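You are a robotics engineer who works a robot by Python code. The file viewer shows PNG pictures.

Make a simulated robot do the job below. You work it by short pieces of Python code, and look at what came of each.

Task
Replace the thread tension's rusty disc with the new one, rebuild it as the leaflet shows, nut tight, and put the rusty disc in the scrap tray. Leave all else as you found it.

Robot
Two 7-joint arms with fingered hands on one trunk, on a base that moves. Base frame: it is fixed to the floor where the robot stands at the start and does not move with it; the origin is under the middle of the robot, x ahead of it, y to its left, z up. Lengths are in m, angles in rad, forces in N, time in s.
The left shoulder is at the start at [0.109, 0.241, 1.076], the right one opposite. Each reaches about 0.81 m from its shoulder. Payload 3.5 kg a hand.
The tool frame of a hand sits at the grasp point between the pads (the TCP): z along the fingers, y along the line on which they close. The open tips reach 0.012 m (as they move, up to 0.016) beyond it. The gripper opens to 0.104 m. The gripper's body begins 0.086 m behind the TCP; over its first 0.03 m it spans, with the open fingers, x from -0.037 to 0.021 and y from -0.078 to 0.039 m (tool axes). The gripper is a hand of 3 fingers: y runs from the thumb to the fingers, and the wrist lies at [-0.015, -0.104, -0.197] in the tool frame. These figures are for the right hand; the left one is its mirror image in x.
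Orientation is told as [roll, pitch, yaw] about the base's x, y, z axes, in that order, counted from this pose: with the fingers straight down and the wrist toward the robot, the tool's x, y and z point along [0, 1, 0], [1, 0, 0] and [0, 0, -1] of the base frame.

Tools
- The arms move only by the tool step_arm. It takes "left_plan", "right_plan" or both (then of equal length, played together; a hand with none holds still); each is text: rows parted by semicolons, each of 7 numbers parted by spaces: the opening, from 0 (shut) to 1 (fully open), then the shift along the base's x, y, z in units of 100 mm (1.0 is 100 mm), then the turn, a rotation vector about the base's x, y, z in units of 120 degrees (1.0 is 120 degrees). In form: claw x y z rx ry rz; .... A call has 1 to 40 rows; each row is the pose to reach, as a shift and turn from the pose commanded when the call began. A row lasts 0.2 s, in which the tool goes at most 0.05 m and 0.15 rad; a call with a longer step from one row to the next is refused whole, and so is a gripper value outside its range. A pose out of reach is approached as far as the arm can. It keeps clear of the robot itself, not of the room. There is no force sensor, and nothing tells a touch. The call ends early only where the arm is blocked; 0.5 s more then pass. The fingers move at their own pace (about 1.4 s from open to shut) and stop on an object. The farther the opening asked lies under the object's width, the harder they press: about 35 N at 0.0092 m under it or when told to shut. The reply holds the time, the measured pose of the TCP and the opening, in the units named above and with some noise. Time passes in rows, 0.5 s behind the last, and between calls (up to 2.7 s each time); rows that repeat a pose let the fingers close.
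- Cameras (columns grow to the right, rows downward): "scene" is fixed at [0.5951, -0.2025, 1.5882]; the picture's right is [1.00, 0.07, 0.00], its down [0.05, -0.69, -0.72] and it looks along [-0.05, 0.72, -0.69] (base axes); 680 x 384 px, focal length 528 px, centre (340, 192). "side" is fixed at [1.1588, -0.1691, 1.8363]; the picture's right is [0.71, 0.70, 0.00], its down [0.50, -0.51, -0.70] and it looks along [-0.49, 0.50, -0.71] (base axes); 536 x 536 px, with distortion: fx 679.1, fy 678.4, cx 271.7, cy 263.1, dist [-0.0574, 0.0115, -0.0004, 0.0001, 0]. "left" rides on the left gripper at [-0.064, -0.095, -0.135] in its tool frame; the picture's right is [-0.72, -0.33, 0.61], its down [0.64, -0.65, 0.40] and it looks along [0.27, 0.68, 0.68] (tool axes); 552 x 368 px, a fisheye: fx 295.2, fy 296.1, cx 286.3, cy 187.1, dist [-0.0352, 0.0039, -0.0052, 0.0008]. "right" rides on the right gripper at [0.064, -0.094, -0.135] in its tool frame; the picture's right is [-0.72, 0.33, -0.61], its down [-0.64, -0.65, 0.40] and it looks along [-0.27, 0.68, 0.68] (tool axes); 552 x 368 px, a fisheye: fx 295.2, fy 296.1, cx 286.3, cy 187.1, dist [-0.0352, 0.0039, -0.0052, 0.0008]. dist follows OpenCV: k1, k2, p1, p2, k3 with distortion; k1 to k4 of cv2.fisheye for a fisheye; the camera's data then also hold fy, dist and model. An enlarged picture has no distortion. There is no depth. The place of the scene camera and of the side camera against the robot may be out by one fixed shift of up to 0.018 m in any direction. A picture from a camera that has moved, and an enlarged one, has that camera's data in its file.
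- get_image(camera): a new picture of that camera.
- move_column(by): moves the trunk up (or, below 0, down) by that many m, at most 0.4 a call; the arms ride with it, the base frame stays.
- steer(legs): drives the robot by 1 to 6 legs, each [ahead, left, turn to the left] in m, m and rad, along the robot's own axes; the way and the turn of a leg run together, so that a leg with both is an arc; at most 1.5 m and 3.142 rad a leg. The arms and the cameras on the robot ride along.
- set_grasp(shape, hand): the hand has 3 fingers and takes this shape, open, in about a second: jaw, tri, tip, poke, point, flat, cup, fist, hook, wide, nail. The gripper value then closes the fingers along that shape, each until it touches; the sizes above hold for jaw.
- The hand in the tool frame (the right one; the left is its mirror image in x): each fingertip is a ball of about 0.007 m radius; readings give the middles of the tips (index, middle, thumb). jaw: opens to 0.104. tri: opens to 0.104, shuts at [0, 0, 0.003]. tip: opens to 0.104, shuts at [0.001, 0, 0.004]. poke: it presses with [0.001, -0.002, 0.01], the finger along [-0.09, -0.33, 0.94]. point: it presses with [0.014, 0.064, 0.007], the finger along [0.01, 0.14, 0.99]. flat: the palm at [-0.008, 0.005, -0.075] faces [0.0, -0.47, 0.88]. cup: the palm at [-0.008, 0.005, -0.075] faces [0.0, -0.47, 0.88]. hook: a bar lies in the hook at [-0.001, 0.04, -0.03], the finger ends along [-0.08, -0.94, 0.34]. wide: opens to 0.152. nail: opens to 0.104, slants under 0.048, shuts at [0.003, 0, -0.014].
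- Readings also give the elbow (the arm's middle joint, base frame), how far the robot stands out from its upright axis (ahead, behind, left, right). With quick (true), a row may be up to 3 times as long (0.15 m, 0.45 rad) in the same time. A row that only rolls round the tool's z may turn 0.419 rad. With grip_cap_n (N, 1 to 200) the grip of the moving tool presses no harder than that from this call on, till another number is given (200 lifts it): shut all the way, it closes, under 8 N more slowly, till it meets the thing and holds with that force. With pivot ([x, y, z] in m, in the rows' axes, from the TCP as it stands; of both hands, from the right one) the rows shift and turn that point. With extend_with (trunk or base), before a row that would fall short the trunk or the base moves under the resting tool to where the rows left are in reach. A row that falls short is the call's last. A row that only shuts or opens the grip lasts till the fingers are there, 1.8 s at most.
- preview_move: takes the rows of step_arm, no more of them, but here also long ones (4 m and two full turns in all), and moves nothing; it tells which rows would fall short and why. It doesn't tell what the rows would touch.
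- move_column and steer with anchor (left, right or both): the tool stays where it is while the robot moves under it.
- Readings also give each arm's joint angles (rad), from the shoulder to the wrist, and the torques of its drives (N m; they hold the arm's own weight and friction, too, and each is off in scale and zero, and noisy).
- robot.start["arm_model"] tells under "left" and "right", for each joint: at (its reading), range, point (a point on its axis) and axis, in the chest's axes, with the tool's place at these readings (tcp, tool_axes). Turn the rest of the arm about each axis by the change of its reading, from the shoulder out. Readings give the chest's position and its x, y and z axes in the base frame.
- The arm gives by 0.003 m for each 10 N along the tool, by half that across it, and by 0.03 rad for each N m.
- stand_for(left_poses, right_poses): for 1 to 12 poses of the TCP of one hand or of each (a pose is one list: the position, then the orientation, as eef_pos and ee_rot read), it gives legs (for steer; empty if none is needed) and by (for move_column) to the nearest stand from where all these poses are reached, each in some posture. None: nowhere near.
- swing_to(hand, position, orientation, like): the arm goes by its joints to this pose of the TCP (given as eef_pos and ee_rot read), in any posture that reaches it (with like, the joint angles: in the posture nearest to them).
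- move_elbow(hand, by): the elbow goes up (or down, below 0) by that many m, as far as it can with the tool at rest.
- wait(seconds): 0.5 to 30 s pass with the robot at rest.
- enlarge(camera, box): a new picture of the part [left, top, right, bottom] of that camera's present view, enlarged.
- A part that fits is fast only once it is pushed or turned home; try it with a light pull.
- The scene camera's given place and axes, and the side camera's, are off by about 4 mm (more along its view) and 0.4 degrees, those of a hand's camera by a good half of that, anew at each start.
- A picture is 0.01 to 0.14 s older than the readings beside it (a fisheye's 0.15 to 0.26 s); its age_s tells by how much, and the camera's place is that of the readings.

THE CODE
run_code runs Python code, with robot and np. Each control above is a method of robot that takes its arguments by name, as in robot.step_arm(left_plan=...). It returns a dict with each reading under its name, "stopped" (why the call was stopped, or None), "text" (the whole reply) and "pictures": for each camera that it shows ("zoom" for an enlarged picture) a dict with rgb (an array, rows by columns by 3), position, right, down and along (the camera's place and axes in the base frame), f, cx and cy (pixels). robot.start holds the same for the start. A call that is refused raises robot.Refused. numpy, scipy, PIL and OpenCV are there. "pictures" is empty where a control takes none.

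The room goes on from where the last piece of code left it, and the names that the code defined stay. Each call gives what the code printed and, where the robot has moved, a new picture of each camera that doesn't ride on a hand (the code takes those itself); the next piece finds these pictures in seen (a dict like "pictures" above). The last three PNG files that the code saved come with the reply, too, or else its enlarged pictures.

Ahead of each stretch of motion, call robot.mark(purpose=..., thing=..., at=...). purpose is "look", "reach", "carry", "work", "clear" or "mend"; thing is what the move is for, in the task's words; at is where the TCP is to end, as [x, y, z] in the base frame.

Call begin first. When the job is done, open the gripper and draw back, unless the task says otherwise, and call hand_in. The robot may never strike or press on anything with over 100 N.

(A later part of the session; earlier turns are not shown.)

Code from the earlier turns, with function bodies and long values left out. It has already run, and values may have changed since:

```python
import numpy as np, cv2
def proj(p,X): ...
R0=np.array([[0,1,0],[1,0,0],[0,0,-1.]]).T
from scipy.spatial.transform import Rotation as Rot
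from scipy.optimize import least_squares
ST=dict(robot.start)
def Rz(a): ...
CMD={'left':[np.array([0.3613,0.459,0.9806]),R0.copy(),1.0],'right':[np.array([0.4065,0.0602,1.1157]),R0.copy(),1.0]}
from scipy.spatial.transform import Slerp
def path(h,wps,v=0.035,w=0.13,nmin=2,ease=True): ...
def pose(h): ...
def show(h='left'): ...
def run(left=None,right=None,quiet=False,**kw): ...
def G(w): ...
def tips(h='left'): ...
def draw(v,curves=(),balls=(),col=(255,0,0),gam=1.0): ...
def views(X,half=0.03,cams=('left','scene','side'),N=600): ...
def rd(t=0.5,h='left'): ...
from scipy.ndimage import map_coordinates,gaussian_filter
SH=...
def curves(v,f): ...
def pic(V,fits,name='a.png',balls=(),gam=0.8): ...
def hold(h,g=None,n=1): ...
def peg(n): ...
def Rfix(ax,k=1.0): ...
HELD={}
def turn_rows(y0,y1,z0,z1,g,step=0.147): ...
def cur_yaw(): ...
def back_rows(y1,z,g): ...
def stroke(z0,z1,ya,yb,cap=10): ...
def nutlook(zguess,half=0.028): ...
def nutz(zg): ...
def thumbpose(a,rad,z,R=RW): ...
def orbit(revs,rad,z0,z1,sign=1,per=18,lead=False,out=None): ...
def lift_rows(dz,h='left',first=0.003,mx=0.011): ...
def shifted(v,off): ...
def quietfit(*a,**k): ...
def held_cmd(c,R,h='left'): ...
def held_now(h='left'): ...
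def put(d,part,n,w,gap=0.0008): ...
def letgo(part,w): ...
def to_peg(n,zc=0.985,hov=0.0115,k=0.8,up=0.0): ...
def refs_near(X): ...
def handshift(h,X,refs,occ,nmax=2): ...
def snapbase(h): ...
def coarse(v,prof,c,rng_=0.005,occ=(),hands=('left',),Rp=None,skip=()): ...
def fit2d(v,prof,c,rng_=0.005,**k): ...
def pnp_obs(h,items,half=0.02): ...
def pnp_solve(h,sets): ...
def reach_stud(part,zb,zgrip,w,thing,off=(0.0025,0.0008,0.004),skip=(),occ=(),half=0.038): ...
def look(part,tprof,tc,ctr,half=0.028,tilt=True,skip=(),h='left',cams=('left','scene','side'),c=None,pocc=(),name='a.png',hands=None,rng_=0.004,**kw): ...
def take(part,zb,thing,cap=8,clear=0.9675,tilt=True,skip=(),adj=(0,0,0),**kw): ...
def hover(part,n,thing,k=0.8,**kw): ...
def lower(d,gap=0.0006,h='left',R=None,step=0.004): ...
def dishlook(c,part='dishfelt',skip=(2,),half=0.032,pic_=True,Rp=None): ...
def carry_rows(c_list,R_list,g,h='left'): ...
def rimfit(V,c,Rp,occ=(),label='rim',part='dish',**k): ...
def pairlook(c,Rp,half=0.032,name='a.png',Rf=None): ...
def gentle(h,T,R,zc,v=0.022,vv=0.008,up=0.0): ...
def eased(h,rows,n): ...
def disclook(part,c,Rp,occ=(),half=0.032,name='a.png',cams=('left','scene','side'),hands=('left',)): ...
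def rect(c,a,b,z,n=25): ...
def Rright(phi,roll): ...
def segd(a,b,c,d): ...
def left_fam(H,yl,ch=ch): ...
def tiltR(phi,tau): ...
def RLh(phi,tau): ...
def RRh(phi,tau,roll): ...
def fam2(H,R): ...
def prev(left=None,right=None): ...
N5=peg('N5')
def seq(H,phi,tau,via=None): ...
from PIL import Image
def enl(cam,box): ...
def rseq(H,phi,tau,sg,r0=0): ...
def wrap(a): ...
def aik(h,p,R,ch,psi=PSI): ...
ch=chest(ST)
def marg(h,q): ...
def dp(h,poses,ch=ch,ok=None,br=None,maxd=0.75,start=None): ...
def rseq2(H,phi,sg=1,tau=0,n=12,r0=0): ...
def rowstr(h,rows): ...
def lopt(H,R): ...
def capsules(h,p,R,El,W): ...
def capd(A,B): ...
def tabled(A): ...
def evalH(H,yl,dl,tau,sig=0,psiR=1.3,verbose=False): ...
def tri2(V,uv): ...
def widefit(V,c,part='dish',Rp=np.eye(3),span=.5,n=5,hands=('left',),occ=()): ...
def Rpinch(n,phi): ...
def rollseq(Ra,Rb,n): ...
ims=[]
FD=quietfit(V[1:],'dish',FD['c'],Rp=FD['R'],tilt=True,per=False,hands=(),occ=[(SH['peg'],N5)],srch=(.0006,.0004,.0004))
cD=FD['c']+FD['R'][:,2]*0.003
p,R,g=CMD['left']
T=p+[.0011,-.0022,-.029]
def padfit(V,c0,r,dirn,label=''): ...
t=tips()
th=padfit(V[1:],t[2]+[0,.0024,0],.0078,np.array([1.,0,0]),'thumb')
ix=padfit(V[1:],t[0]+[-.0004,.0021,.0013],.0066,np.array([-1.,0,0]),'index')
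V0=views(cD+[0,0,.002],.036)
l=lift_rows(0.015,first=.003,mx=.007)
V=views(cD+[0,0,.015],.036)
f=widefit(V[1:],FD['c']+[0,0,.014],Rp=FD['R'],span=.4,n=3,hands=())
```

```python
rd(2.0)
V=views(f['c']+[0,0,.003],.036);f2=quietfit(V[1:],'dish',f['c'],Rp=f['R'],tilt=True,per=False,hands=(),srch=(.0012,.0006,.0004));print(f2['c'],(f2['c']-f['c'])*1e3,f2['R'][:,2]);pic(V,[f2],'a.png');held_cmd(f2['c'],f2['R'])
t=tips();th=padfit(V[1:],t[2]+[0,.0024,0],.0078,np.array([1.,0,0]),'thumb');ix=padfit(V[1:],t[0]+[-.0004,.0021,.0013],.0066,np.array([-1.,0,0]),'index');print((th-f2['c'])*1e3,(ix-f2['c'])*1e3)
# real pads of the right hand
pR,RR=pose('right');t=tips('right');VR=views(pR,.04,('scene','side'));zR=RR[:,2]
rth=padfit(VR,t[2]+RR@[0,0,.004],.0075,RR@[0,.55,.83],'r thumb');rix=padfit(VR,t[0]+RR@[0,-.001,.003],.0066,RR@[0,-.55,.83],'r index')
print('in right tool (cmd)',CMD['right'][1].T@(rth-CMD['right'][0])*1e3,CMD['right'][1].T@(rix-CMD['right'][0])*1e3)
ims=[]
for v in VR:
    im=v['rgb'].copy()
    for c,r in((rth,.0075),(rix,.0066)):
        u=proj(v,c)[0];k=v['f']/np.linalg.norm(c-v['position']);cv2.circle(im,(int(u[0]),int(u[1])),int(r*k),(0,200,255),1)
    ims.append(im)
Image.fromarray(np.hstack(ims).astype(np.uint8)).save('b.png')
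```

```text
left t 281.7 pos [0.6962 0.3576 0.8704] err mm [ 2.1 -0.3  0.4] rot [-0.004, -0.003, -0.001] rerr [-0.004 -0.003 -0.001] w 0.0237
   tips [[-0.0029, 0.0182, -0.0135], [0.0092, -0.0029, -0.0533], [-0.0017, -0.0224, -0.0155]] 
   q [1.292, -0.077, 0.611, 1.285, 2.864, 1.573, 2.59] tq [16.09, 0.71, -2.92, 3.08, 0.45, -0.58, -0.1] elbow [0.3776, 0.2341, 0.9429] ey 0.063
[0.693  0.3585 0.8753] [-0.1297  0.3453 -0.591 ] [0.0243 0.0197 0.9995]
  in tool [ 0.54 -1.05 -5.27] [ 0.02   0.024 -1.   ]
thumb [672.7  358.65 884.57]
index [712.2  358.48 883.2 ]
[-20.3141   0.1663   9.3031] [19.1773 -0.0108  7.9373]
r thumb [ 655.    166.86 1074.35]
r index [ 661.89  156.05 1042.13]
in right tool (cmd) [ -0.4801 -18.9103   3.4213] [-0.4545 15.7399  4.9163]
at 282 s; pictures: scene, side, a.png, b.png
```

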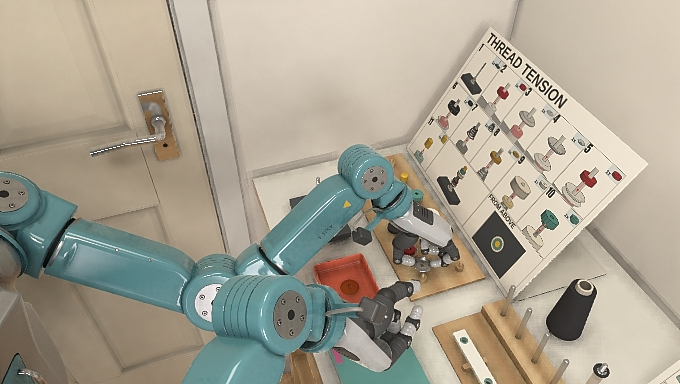

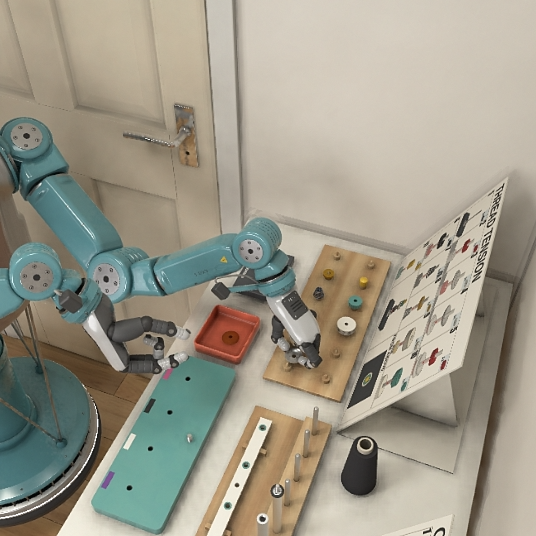

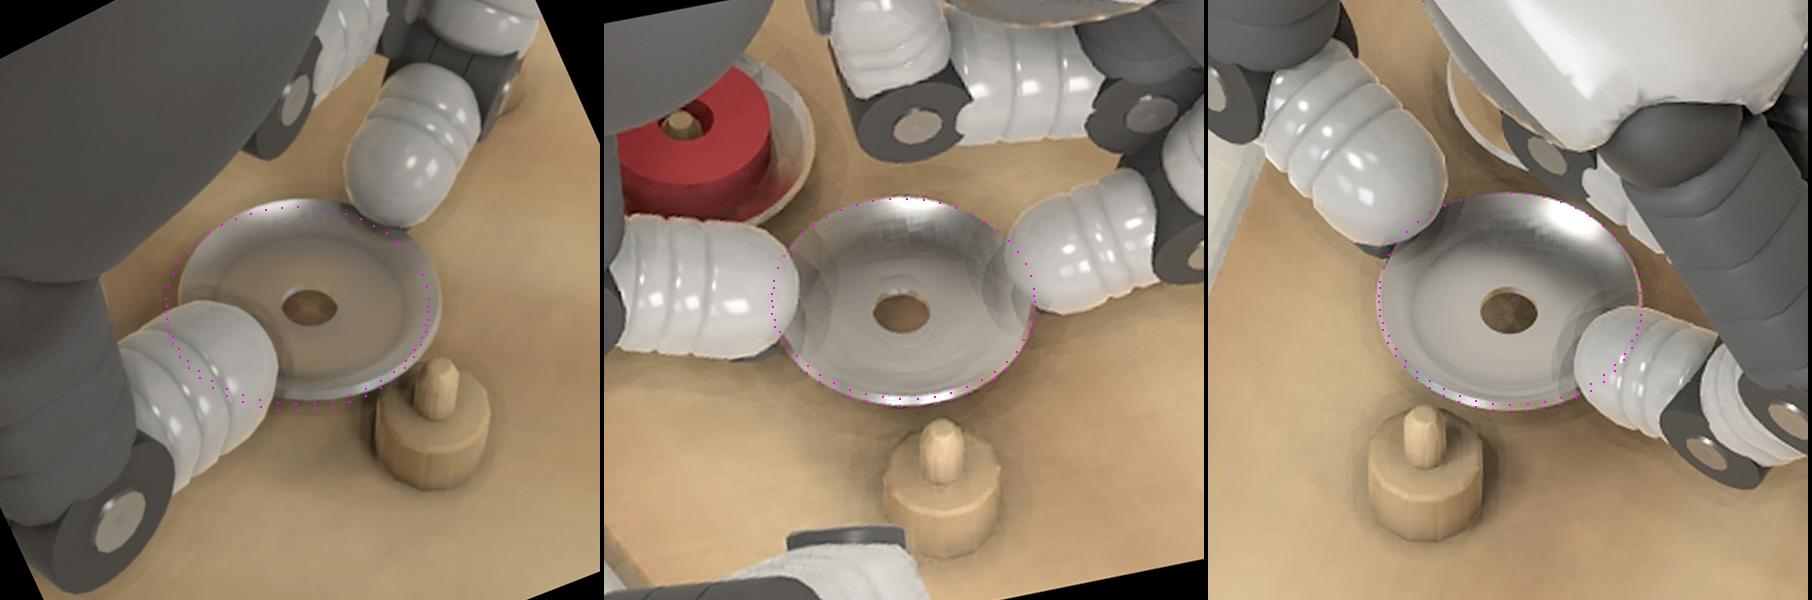

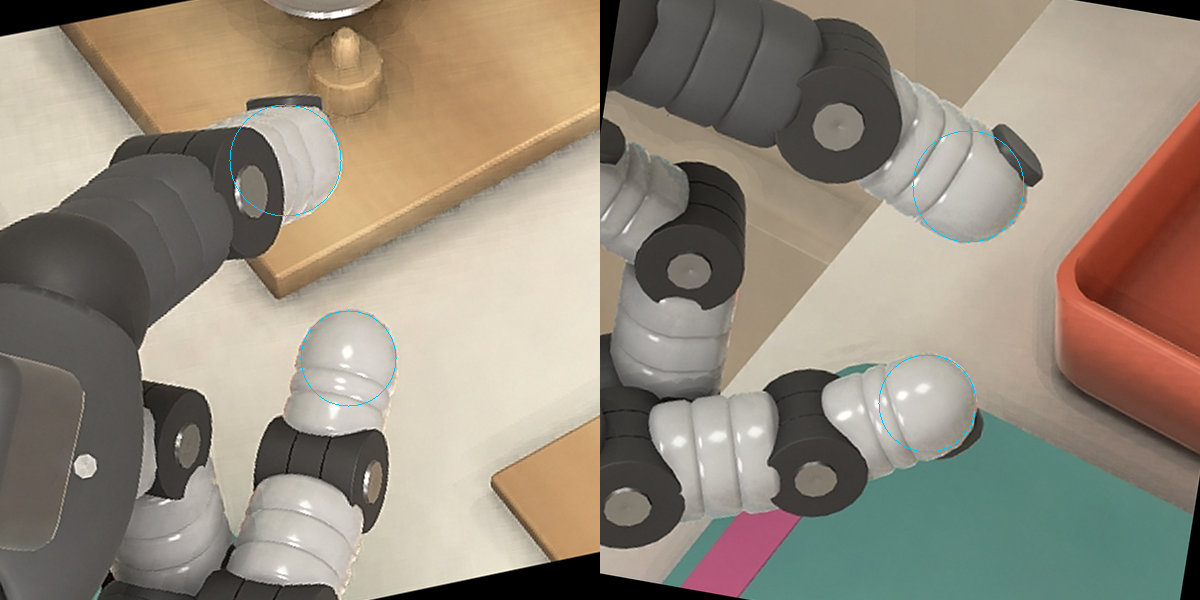

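```python
YL=-.5;PHI=.98;H=np.array([.688,.198,1.05])
RLH=Rz(YL)@R0;TLH=H-RLH@HELD['left'][0]
RG=tiltR(PHI,.09)@Rright(PHI,0);PG=H+[0,0,.001]-0.05*RG[:,2]
def bez(h,c1,T,R,g,n,c2=None):
    p0,Rs,g0=CMD[h];sl=Slerp([0,1],Rot.from_matrix(np.array([Rs,R])));c1=np.array(c1);c2=c1 if c2 is None else np.array(c2);ts=np.linspace(0,1,61)
    P=np.array([(1-t)**3*p0+3*t*(1-t)**2*c1+3*t*t*(1-t)*c2+t**3*np.array(T) for t in ts]);s=np.r_[0,np.cumsum(np.linalg.norm(np.diff(P,axis=0),axis=1))];s/=s[-1]
    u=np.arange(1,n+1)/n;u=np.clip(u-0.7*np.sin(2*np.pi*u)/(2*np.pi),0,1)
    return [(np.array([np.interp(x,s,P[:,k]) for k in range(3)]),sl(x).as_matrix(),g0+(g-g0)*x) for x in u]
l=bez('left',[.695,.355,.98],TLH,RLH,0.0,15,[.70,.29,1.04])
rr=path('right',[(PG,RG,G(.013))],nmin=8);print(len(rr),prev(left=l,right=rr))
robot.mark(purpose='carry',thing='new disc to the other hand, to turn it over',at=list(TLH))
run(l,rr,quiet=True);rd();show('right')
V=views(H+[0,0,.003]-.012*RG[:,2],.045,('left','scene','side','right'))
f=widefit(V[1:3],H,span=.08,n=3,hands=());held_cmd(f['c'],f['R']);pic(V[1:3],[f],'a.png');pic([V[0],V[3]],[f],'b.png')
```

```text
8 every row is in reach
left t 285.5 pos [0.6892 0.1977 1.044 ] err mm [ 0.5  0.7 -0.7] rot [-0.002, -0.003, -0.498] rerr [-0.003 -0.002  0.002] w 0.0237
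   tips [[-0.0029, 0.0182, -0.0135], [0.0092, -0.0029, -0.0533], [-0.0017, -0.0224, -0.0155]] 
   q [1.696, -0.267, 0.565, 1.124, 2.827, 1.888, 2.442] tq [16.49, -0.19, -2.66, 2.42, 0.46, -0.56, -0.12] elbow [0.4053, 0.1759, 1.0631] ey -0.001
right t 285.5 pos [0.659  0.1559 1.056 ] err mm [-1.3 -0.7  0.5] rot [-0.011, 1.481, -2.175] rerr [ 0.001  0.001 -0.002] w 0.0109
   tips [[0.0017, 0.0137, 0.0046], [-0.0087, -0.0039, -0.0469], [-0.0003, -0.0143, 0.0021]] 
   q [1.868, 0.038, -1.271, 1.208, -1.798, 1.047, 0.208] tq [14.31, 0.36, 5.75, 0.87, -0.23, -0.68, -0.09] elbow [0.4122, -0.2261, 1.0978] ey -0.372
dish c [ 685.75  198.87 1048.98] axis [0.028 0.018 0.999] score 1.33
  in tool [ 0.23 -3.44 -4.24] [ 0.029  0.015 -0.999]
at 286 s; pictures: scene, side, a.png, b.png
```

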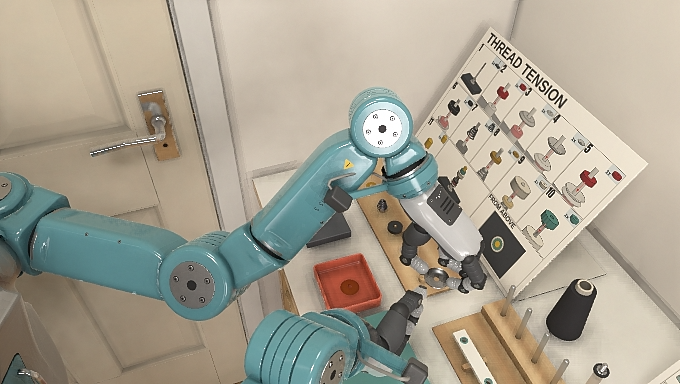

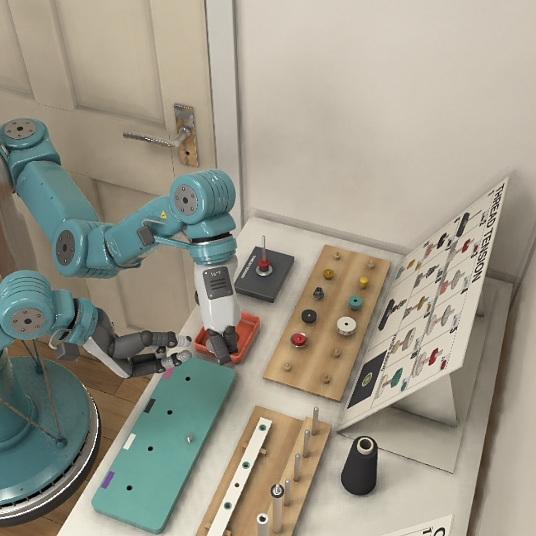

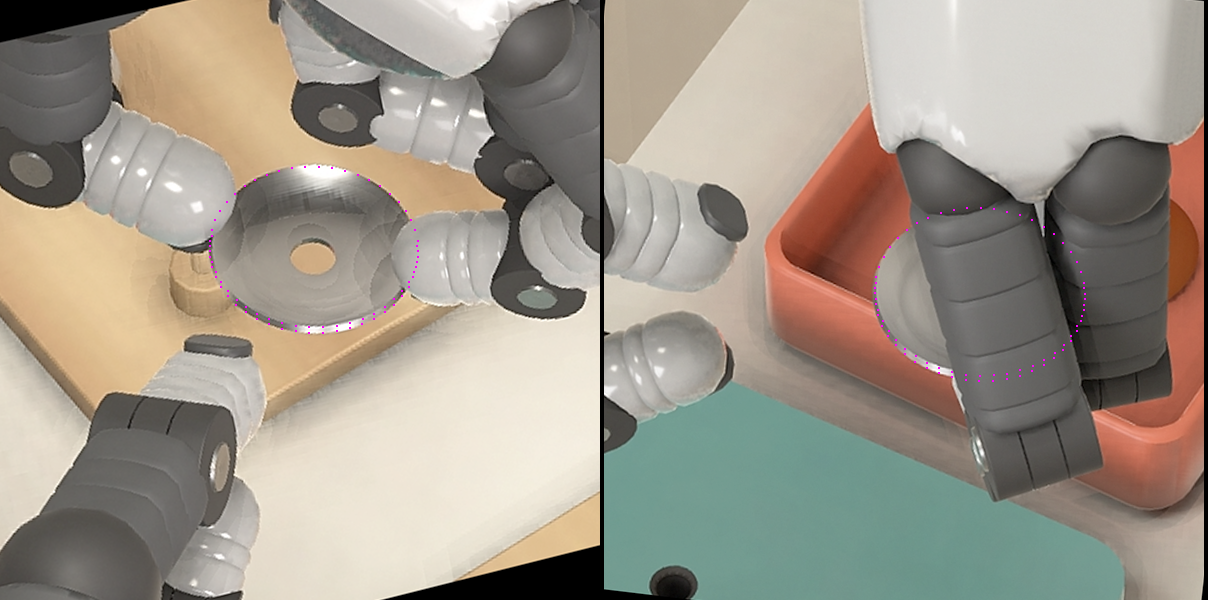

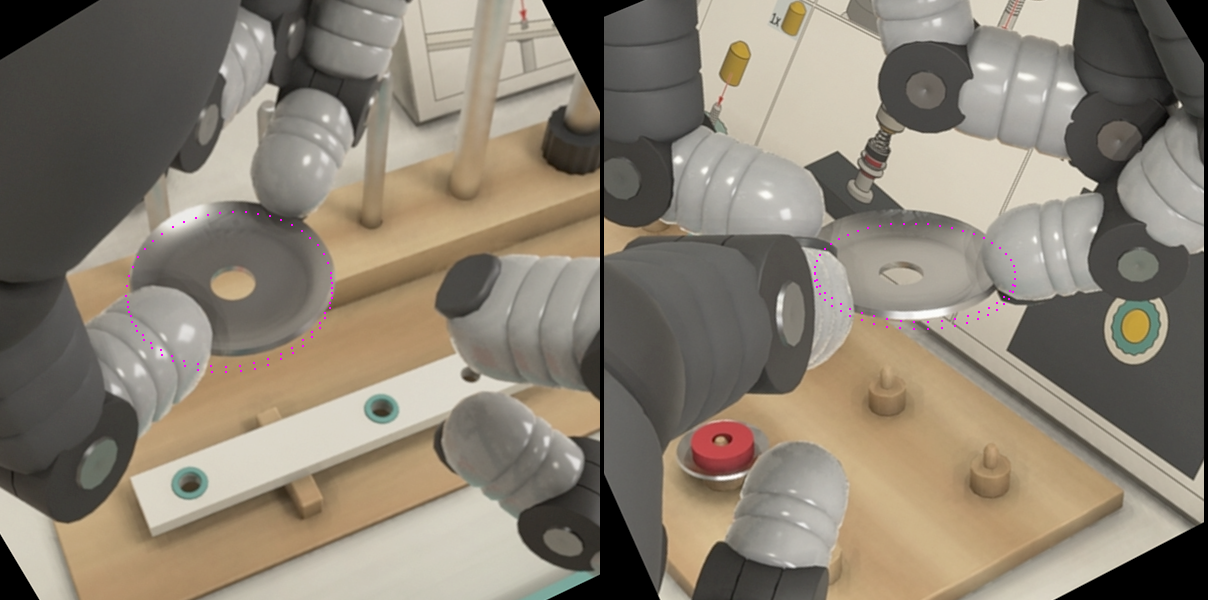

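```python
def align(V,f,part,hands=()):
    W=[]
    for v in V:
        if v['cam'] in('left','right'):
            t=fit2d(v,part,f['c'],0.004,hands=hands,Rp=f['R']);e=t['c']-f['c'];off=(e@v['right'],e@v['down']);print(v['cam'],np.round(np.array(off)*1e3,2),round(t['score'],2));v=shifted(v,off)
        W.append(v)
    return W
W=align(V,f,'dish');fH=quietfit(W,'dish',f['c'],Rp=f['R'],tilt=True,per=False,hands=(),srch=(.0005,.0004));print(fH['c'],fH['R'][:,2])
pR,RR,_=CMD['right'];t=tips('right')
rth=padfit([W[0],W[2],W[1]],t[2]+RR@[0,-.001,.002],.0075,RR@[0,.7,.7],'r thumb');rix=padfit([W[0],W[2],W[3]],t[0]+RR@[0,-.001,.002],.0066,RR@[0,-.55,.83],'r index')
print('in right tool (cmd)',RR.T@(rth-pR)*1e3,RR.T@(rix-pR)*1e3,'disc',RR.T@(fH['c']-pR)*1e3)
def padpic(W,pads,fits=(),name='a.png'):
    ims=[]
    for v in W:
        im=np.array(draw(v,[curves(v,f) for f in fits],(),col=(255,0,255),gam=.8)).copy()
        for c,r in pads:
            u=proj(v,c)[0];k=v['f']/np.linalg.norm(c-v['position']);cv2.circle(im,(int(round(u[0])),int(round(u[1]))),int(r*k),(0,200,255),1)
        ims.append(im[...,:3])
    im=np.hstack(ims) if len(ims)<4 else np.vstack([np.hstack(ims[:2]),np.hstack(ims[2:])]);Image.fromarray(im.astype(np.uint8)).save(name)
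padpic(W,[(rth,.0075),(rix,.0066)],[fH])
```

```text
left [ 0.38 -1.73] 1.55
right [-2.01 -1.56] 1.35
[0.6857 0.1989 1.049 ] [0.0292 0.0061 0.9996]
r thumb [ 662.52  161.71 1069.24]
r index [ 662.02  160.99 1041.08]
in right tool (cmd) [ -0.9451 -14.187    4.2132] [-0.963  13.9458  5.8702] disc [-2.3914  2.0202 49.6917]
at 286 s; pictures: a.png
```

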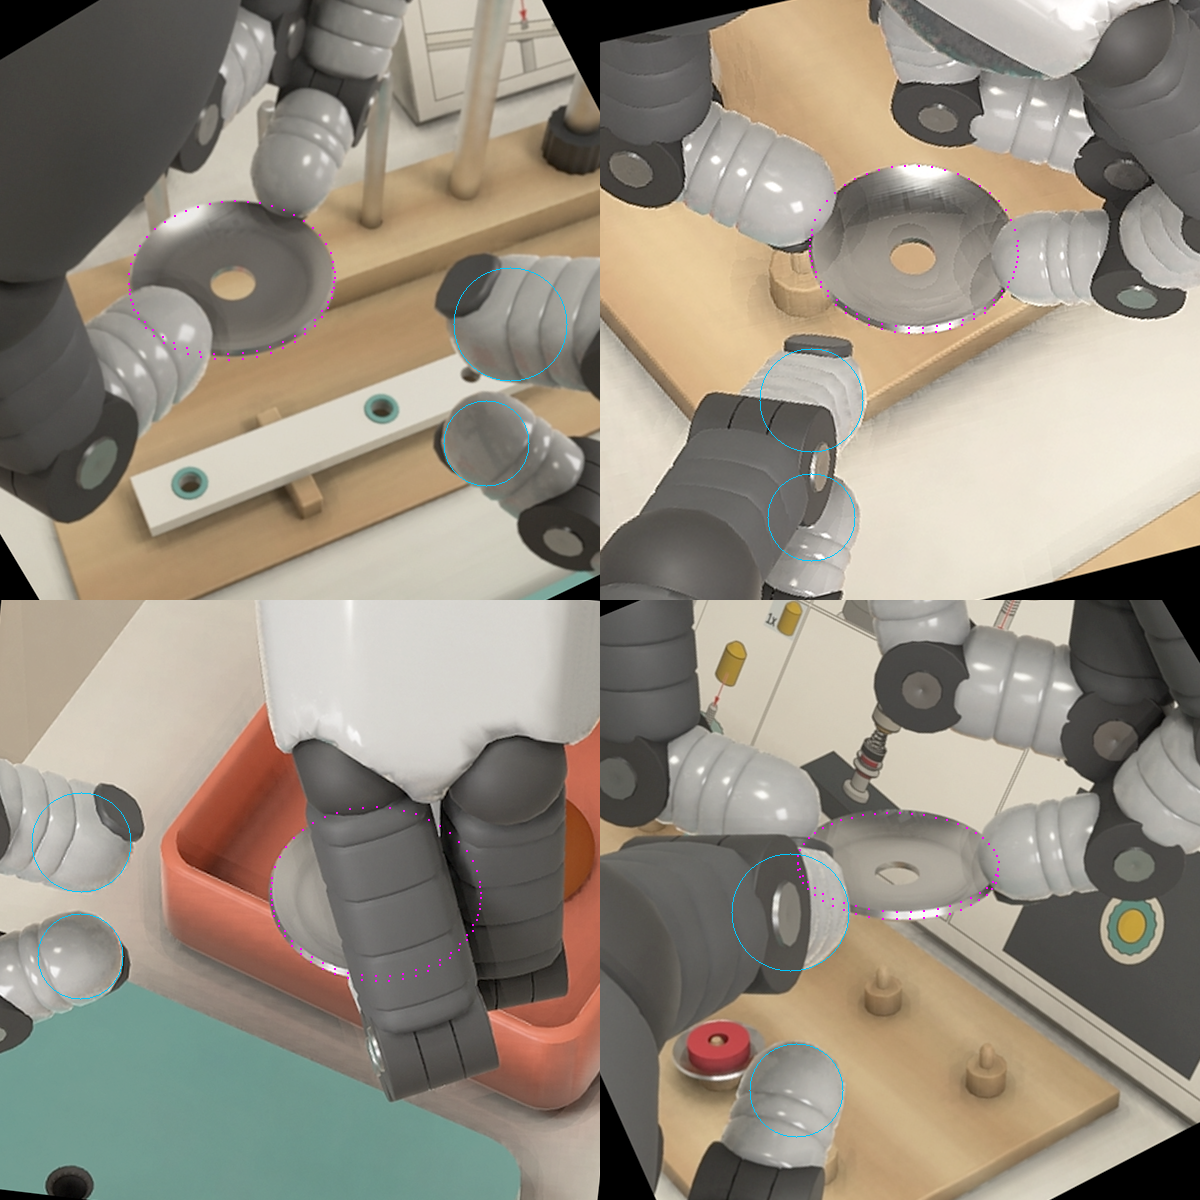

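```python
aH=np.array([np.cos(PHI),np.sin(PHI),0]);mid=np.r_[((rth+rix)/2)[:2],(rth[2]-.0075+rix[2]+.0066)/2];tgt=fH['c']-.007*aH+[0,0,.0007];dlt=tgt-mid;print(dlt)
pR,RR,g=CMD['right'];rr=[(pR+dlt*[s,s,min(1,s*2.2)],RR,g) for s in(.1,.3,.55,.77,.93,1)]
robot.mark(purpose='reach',thing='new disc (right hand, to turn it over)',at=list(rr[-1][0]))
run(right=rr,quiet=True);rd(h='right')
V=views(fH['c']+[0,0,.003]-.005*aH,.036,('left','scene','side','right'))
W=align(V,fH,'dish',hands=('right',))
rth2=padfit([W[0],W[1]],rth+dlt,.0075,RR@[0,.7,.7],'r thumb');print((rth2-rth-dlt)*1e3)
padpic(W,[(rth+dlt,.0075),(rix+dlt,.0066)],[fH])
```

```text
[ 0.0196  0.0318 -0.005 ]
right t 287.7 pos [0.6775 0.1871 1.0509] err mm [-2.3 -1.3  0.4] rot [-0.011, 1.482, -2.172] rerr [0.002 0.    0.001] w 0.0109
   tips [[0.0017, 0.0137, 0.0046], [-0.0087, -0.0039, -0.0469], [-0.0003, -0.0143, 0.0021]] 
   q [1.946, -0.093, -1.405, 0.962, -1.637, 0.935, 0.108] tq [14.7, 1.23, 5.16, 0.26, -0.14, -0.57, -0.06] elbow [0.4052, -0.1845, 1.1162] ey -0.332
left [ 0.09 -1.07] 1.1
right [-2.75 -1.87] 1.48
r thumb [ 680.97  193.02 1063.76]
[-1.1218 -0.452  -0.4924]
at 288 s; pictures: scene, side, a.png
```

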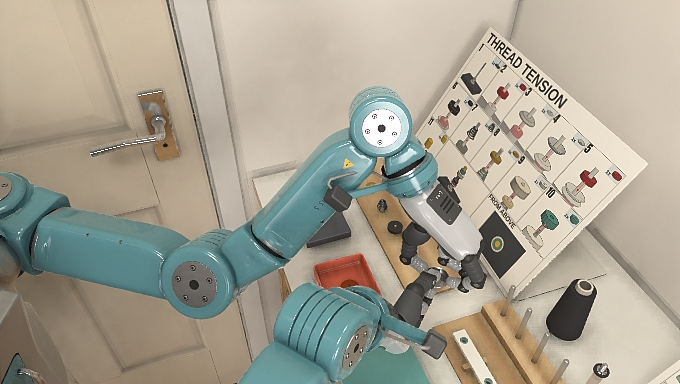

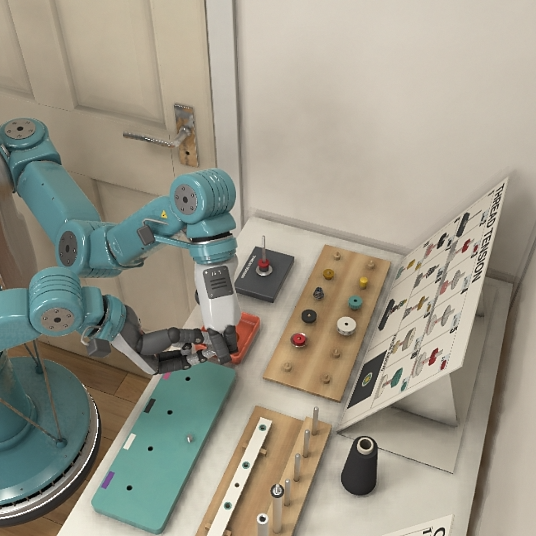

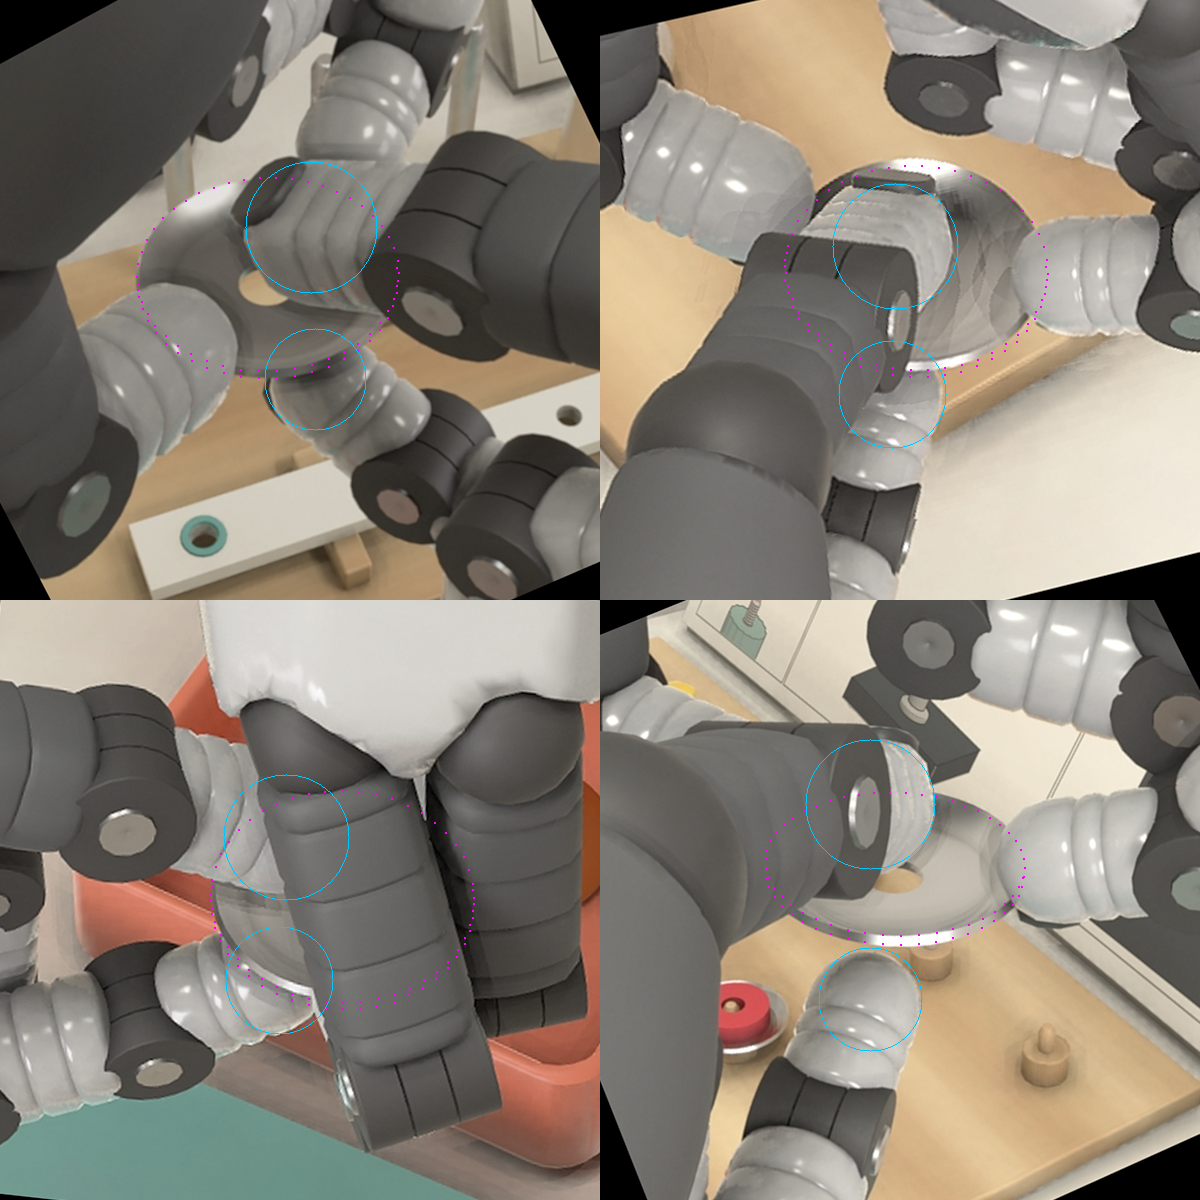

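```python
pR,RR,g=CMD['right'];p=pR+.0016*aH+[.0003,-.0002,.0011]
robot.mark(purpose='reach',thing='new disc (right hand, to turn it over)',at=list(p))
run(right=[(p,RR,g),(p,RR,0.0)],quiet=True,grip_cap_n=5);show('right');show('left')
V=views(fH['c']+[0,0,.003]-.005*aH,.036,('left','scene','side','right'));padpic(V,[],[fH])
```

```text
right t 288.7 pos [0.6791 0.1887 1.0526] err mm [-1.9 -0.8  1. ] rot [-0.011, 1.48, -2.171] rerr [-0.     0.001  0.002] w 0.0
   tips [[0.001, 0.0053, 0.0039], [-0.0085, -0.004, -0.0486], [-0.0005, -0.0062, 0.0032]] 
   q [1.948, -0.101, -1.403, 0.946, -1.634, 0.937, 0.099] tq [15.04, 0.64, 6.01, 0.05, -0.03, -0.83, -0.11] elbow [0.4027, -0.1834, 1.1177] ey -0.330
left t 288.7 pos [0.688  0.1981 1.0445] err mm [-0.7  1.1 -0.2] rot [-0.002, -0.003, -0.498] rerr [-0.003 -0.002  0.002] w 0.0237
   tips [[-0.0029, 0.0182, -0.0135], [0.0092, -0.0029, -0.0533], [-0.0017, -0.0224, -0.0155]] 
   q [1.688, -0.25, 0.532, 1.122, 2.866, 1.897, 2.461] tq [16.06, -0.03, -2.2, 2.28, 0.23, -0.5, -0.07] elbow [0.4057, 0.1795, 1.0595] ey 0.002
at 289 s; pictures: scene, side, a.png
```

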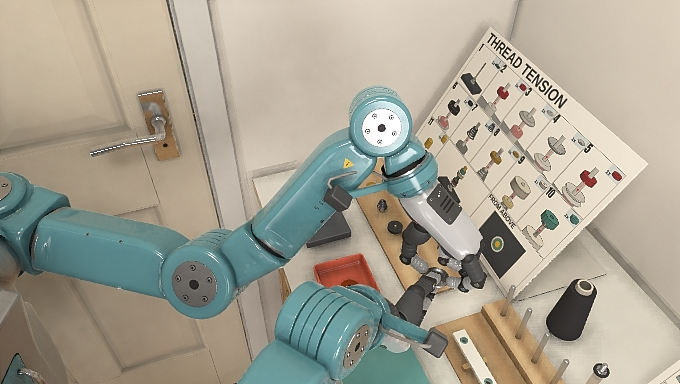

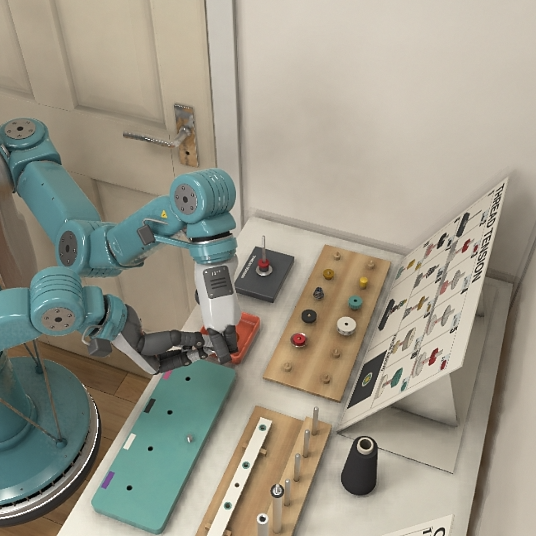

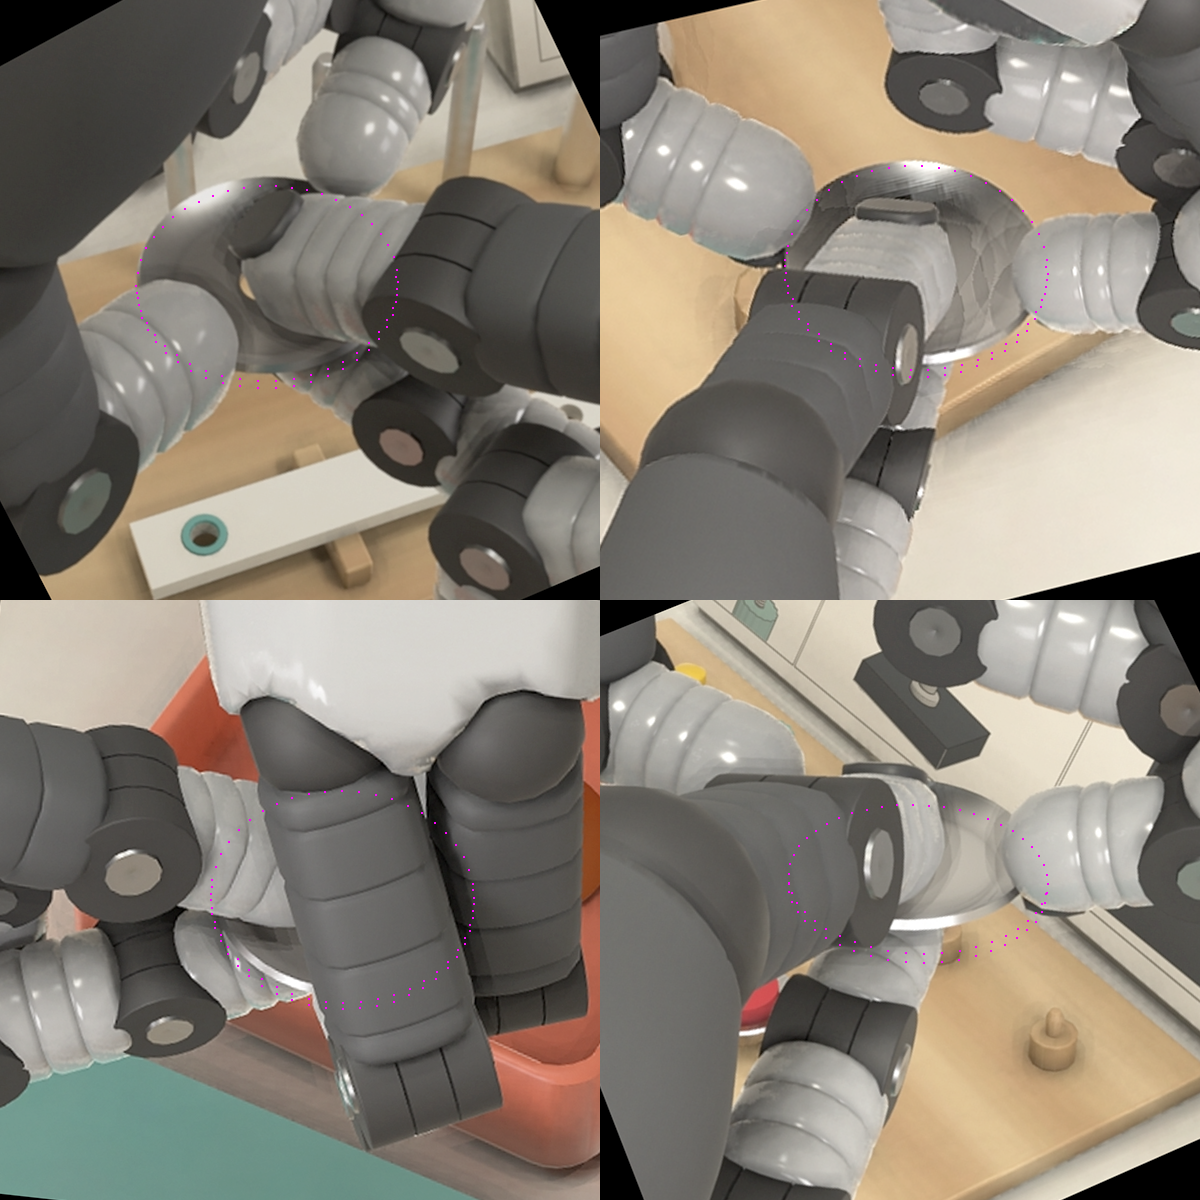

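```python
robot.mark(purpose='clear',thing='new disc (left hand lets go)',at=list(CMD['left'][0]))
run(hold('left',G(.043)),quiet=True);show('right');show('left')
V=views(fH['c']+[0,0,.003]-.005*aH,.036,('left','scene','side','right'))
f=widefit(V[1:3],fH['c']+[0,0,.001],span=.1,n=3,hands=('right','left'));W=align(V,f,'dish',hands=('right',));padpic(W,[],[f]);held_cmd(f['c'],f['R'],'right')
```

```text
right t 289.9 pos [0.679  0.1888 1.0531] err mm [-2.  -0.7  1.5] rot [-0.009, 1.482, -2.173] rerr [ 0.001 -0.    -0.002] w 0.0
   tips [[0.0008, 0.0057, 0.0039], [-0.0087, -0.0028, -0.0569], [-0.0005, -0.0062, 0.0032]] 
   q [1.948, -0.099, -1.401, 0.948, -1.634, 0.937, 0.099] tq [14.28, 0.99, 4.87, 0.43, -0.12, -0.64, -0.04] elbow [0.4027, -0.1834, 1.1177] ey -0.330
left t 289.9 pos [0.688  0.1982 1.044 ] err mm [-0.7  1.2 -0.7] rot [-0.002, -0.003, -0.498] rerr [-0.003 -0.002  0.002] w 0.0433
   tips [[-0.0017, 0.0293, -0.0138], [0.0097, -0.0028, -0.0481], [-0.0014, -0.0295, -0.0155]] 
   q [1.688, -0.25, 0.532, 1.124, 2.864, 1.895, 2.461] tq [16.58, -0.56, -2.52, 2.29, 0.43, -0.53, -0.06] elbow [0.4057, 0.1795, 1.0595] ey 0.002
dish c [ 684.94  197.98 1053.68] axis [-0.099  0.016  0.995] score 1.57
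left [-1.04  0.3 ] 1.53
right [-1.71 -2.42] 1.37
  in tool [-1.45 -2.9   8.98] [-0.091 -0.987 -0.131]
at 290 s; pictures: scene, side, a.png
```

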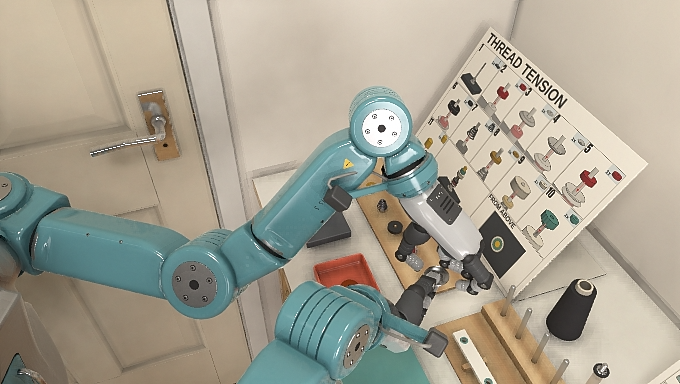

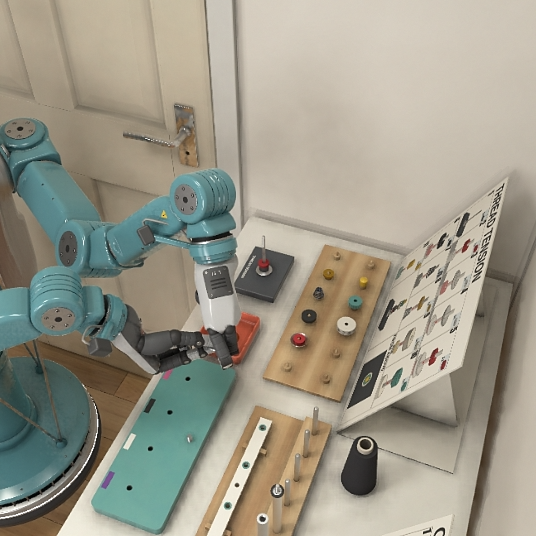

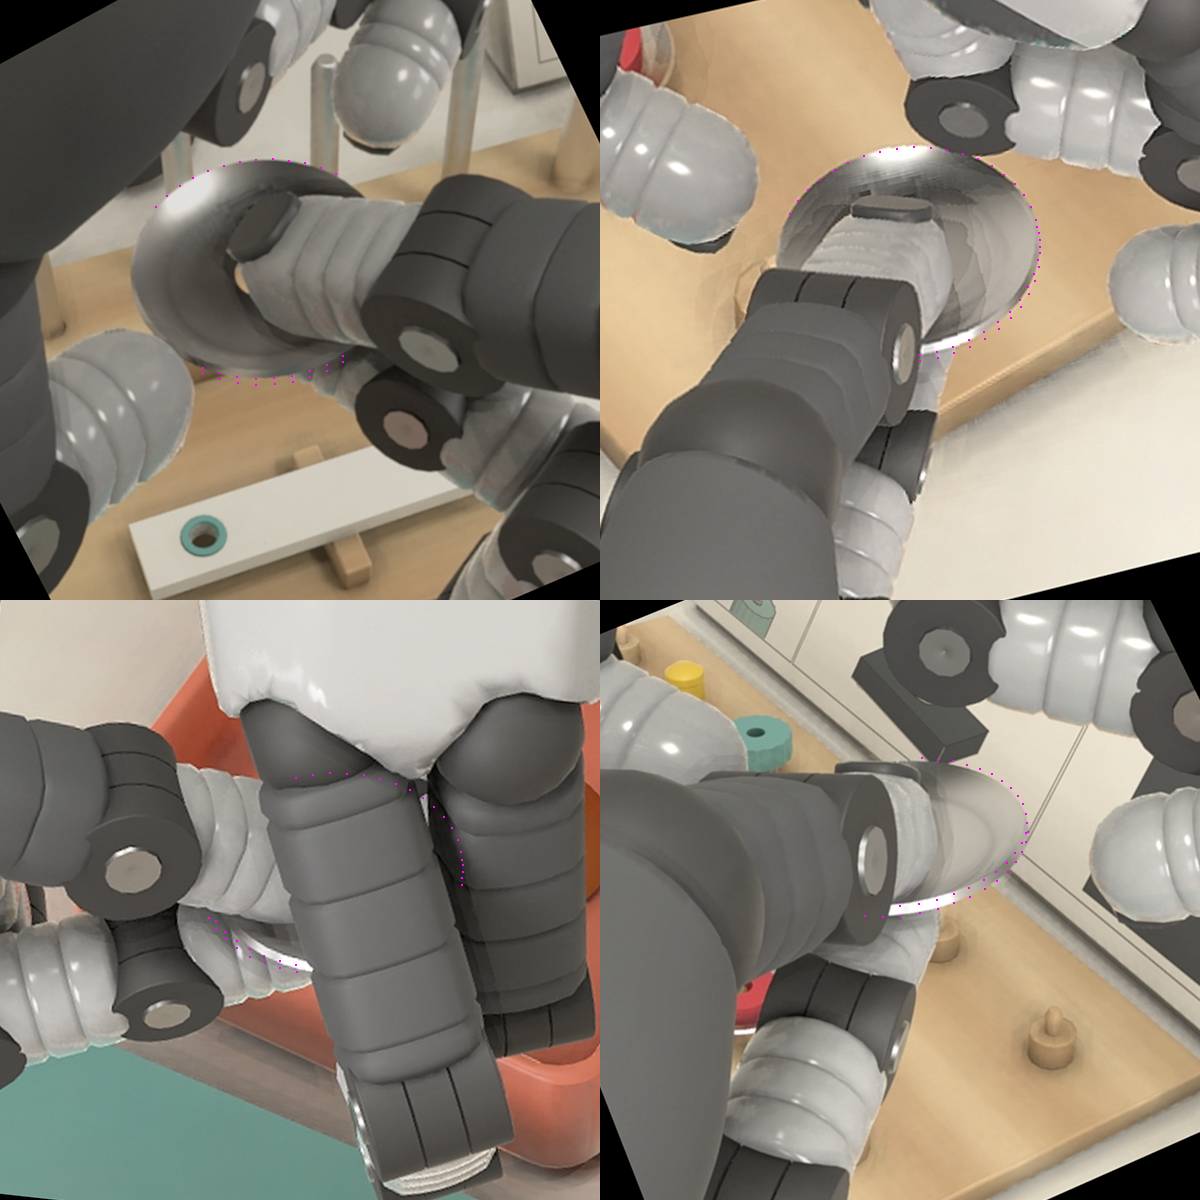

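```python
pR,RR,g=CMD['right'];Ra=Rright(PHI,0);P1=pR-.036*aH+[0,0,.002]
nt=HELD['right'][1];rend=np.pi-np.arctan2(nt[0],nt[1])-np.pi
for d_ in(.09,-.09): print(d_,Rright(PHI,np.pi+d_)@(-nt))
d_=min((.08,-.08),key=lambda d:abs((Rright(PHI,np.pi+d)@(-nt))@np.array([-aH[1],aH[0],0])))
rr=path('right',[(P1,Ra,0.0)],v=.009);n=16;u=np.arange(1,n+1)/n;u=u-0.55*np.sin(2*np.pi*u)/(2*np.pi)
rr+=[(P1,Rright(PHI,x*(np.pi+d_)),0.0) for x in u];print(len(rr),d_,prev(right=rr))
A=capsules('left',*CMD['left'][:2],np.array(ST['left_elbow']),aik('left',*CMD['left'][:2],ch)[2])
for p,R,g in rr[4::4]:
    o=aik('right',p,R,ch,np.array([.7,1.3]));print([('%.3f %.3f'%(capd(A,capsules('right',p,R,e,o[2])),tabled(capsules('right',p,R,e,o[2])))) for e in o[1]],np.round(o[0][1,1],2))
```

```text
0.09 [0.0712 0.1103 0.9913]
-0.09 [-0.0761  0.2091  0.9749]
22 0.08 every row is in reach
['0.075 0.182', '0.075 0.182'] [ 1.81  0.04 -1.25  1.23 -1.87  0.97  0.22]
['0.084 0.182', '0.084 0.182'] [ 1.82  0.08 -1.26  1.16 -1.53  0.9   0.21]
['0.112 0.122', '0.112 0.122'] [ 1.75  0.05 -1.3   0.84 -0.56  0.9   0.11]
['0.134 0.045', '0.134 0.045'] [ 1.55  0.05 -1.38  0.88  0.46  0.79  0.16]
['0.098 0.042', '0.098 0.042'] [ 1.47  0.08 -1.43  1.1   1.24  0.71 -0.05]
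at 290 s; pictures: scene, side
```

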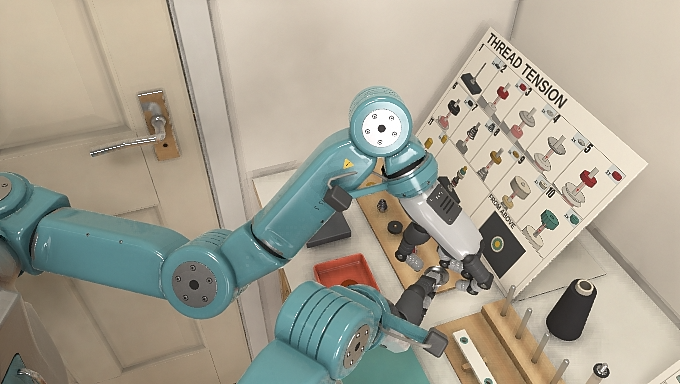

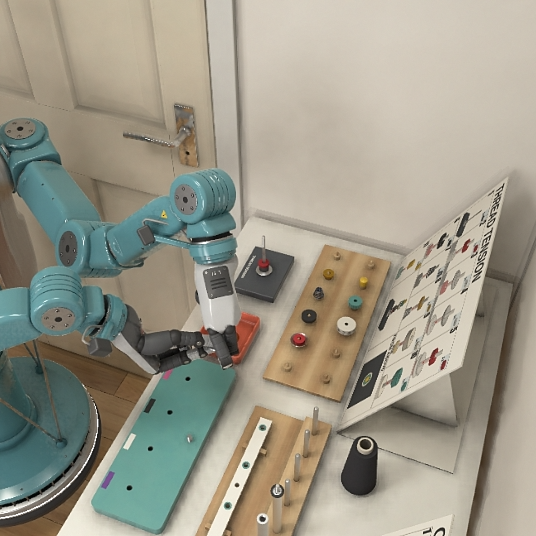

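```python
robot.mark(purpose='work',thing='turn the new disc dome up',at=list(P1))
run(right=rr,quiet=True);rd(h='right');show('left')
p,R,_=CMD['right'];nD=-(R@nt);cF=p+R@HELD['right'][0]-nD*0.0036;print(cF,nD)
V=views(cF+[0,0,.002]+.012*aH,.045,('left','scene','side','right'))
f=widefit(V[1:3],cF,'dome',Rp=Rfix(nD).T,span=.12,n=3,hands=('right',));W=align(V,f,'dome',hands=('right',));padpic(W,[],[f])
```

```text
right t 295.3 pos [0.6614 0.1575 1.0542] err mm [ 0.4 -2.1  0.6] rot [1.586, -1.49, -0.609] rerr [ 0.001 -0.    -0.003] w 0.0
   tips [[0.0019, 0.0044, 0.0039], [-0.0087, -0.0028, -0.0569], [-0.0002, -0.0084, 0.0026]] 
   q [1.169, -0.047, -0.892, 1.148, 0.524, 0.421, 0.271] tq [13.74, -2.54, 3.6, 4.24, 0.05, 0.66, 0.05] elbow [0.3569, -0.2035, 0.9091] ey -0.330
left t 295.3 pos [0.6872 0.1993 1.0439] err mm [-1.5  2.3 -0.8] rot [0.0, -0.003, -0.498] rerr [-0.001 -0.003  0.002] w 0.0424
   tips [[-0.001, 0.0281, -0.0138], [0.0097, -0.0028, -0.0481], [-0.0014, -0.0295, -0.0155]] 
   q [1.689, -0.25, 0.532, 1.124, 2.864, 1.897, 2.461] tq [16.63, -0.28, -2.47, 2.23, 0.45, -0.53, -0.07] elbow [0.4067, 0.1803, 1.0612] ey 0.002
[0.6668 0.166  1.047 ] [0.063  0.1158 0.9913]
dome c [ 667.48  165.05 1049.14] axis [0.206 0.112 0.972] score 0.68
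left [3.38 1.43] 1.1
right [-0.19  1.59] 1.12
at 295 s; pictures: scene, side, a.png
```

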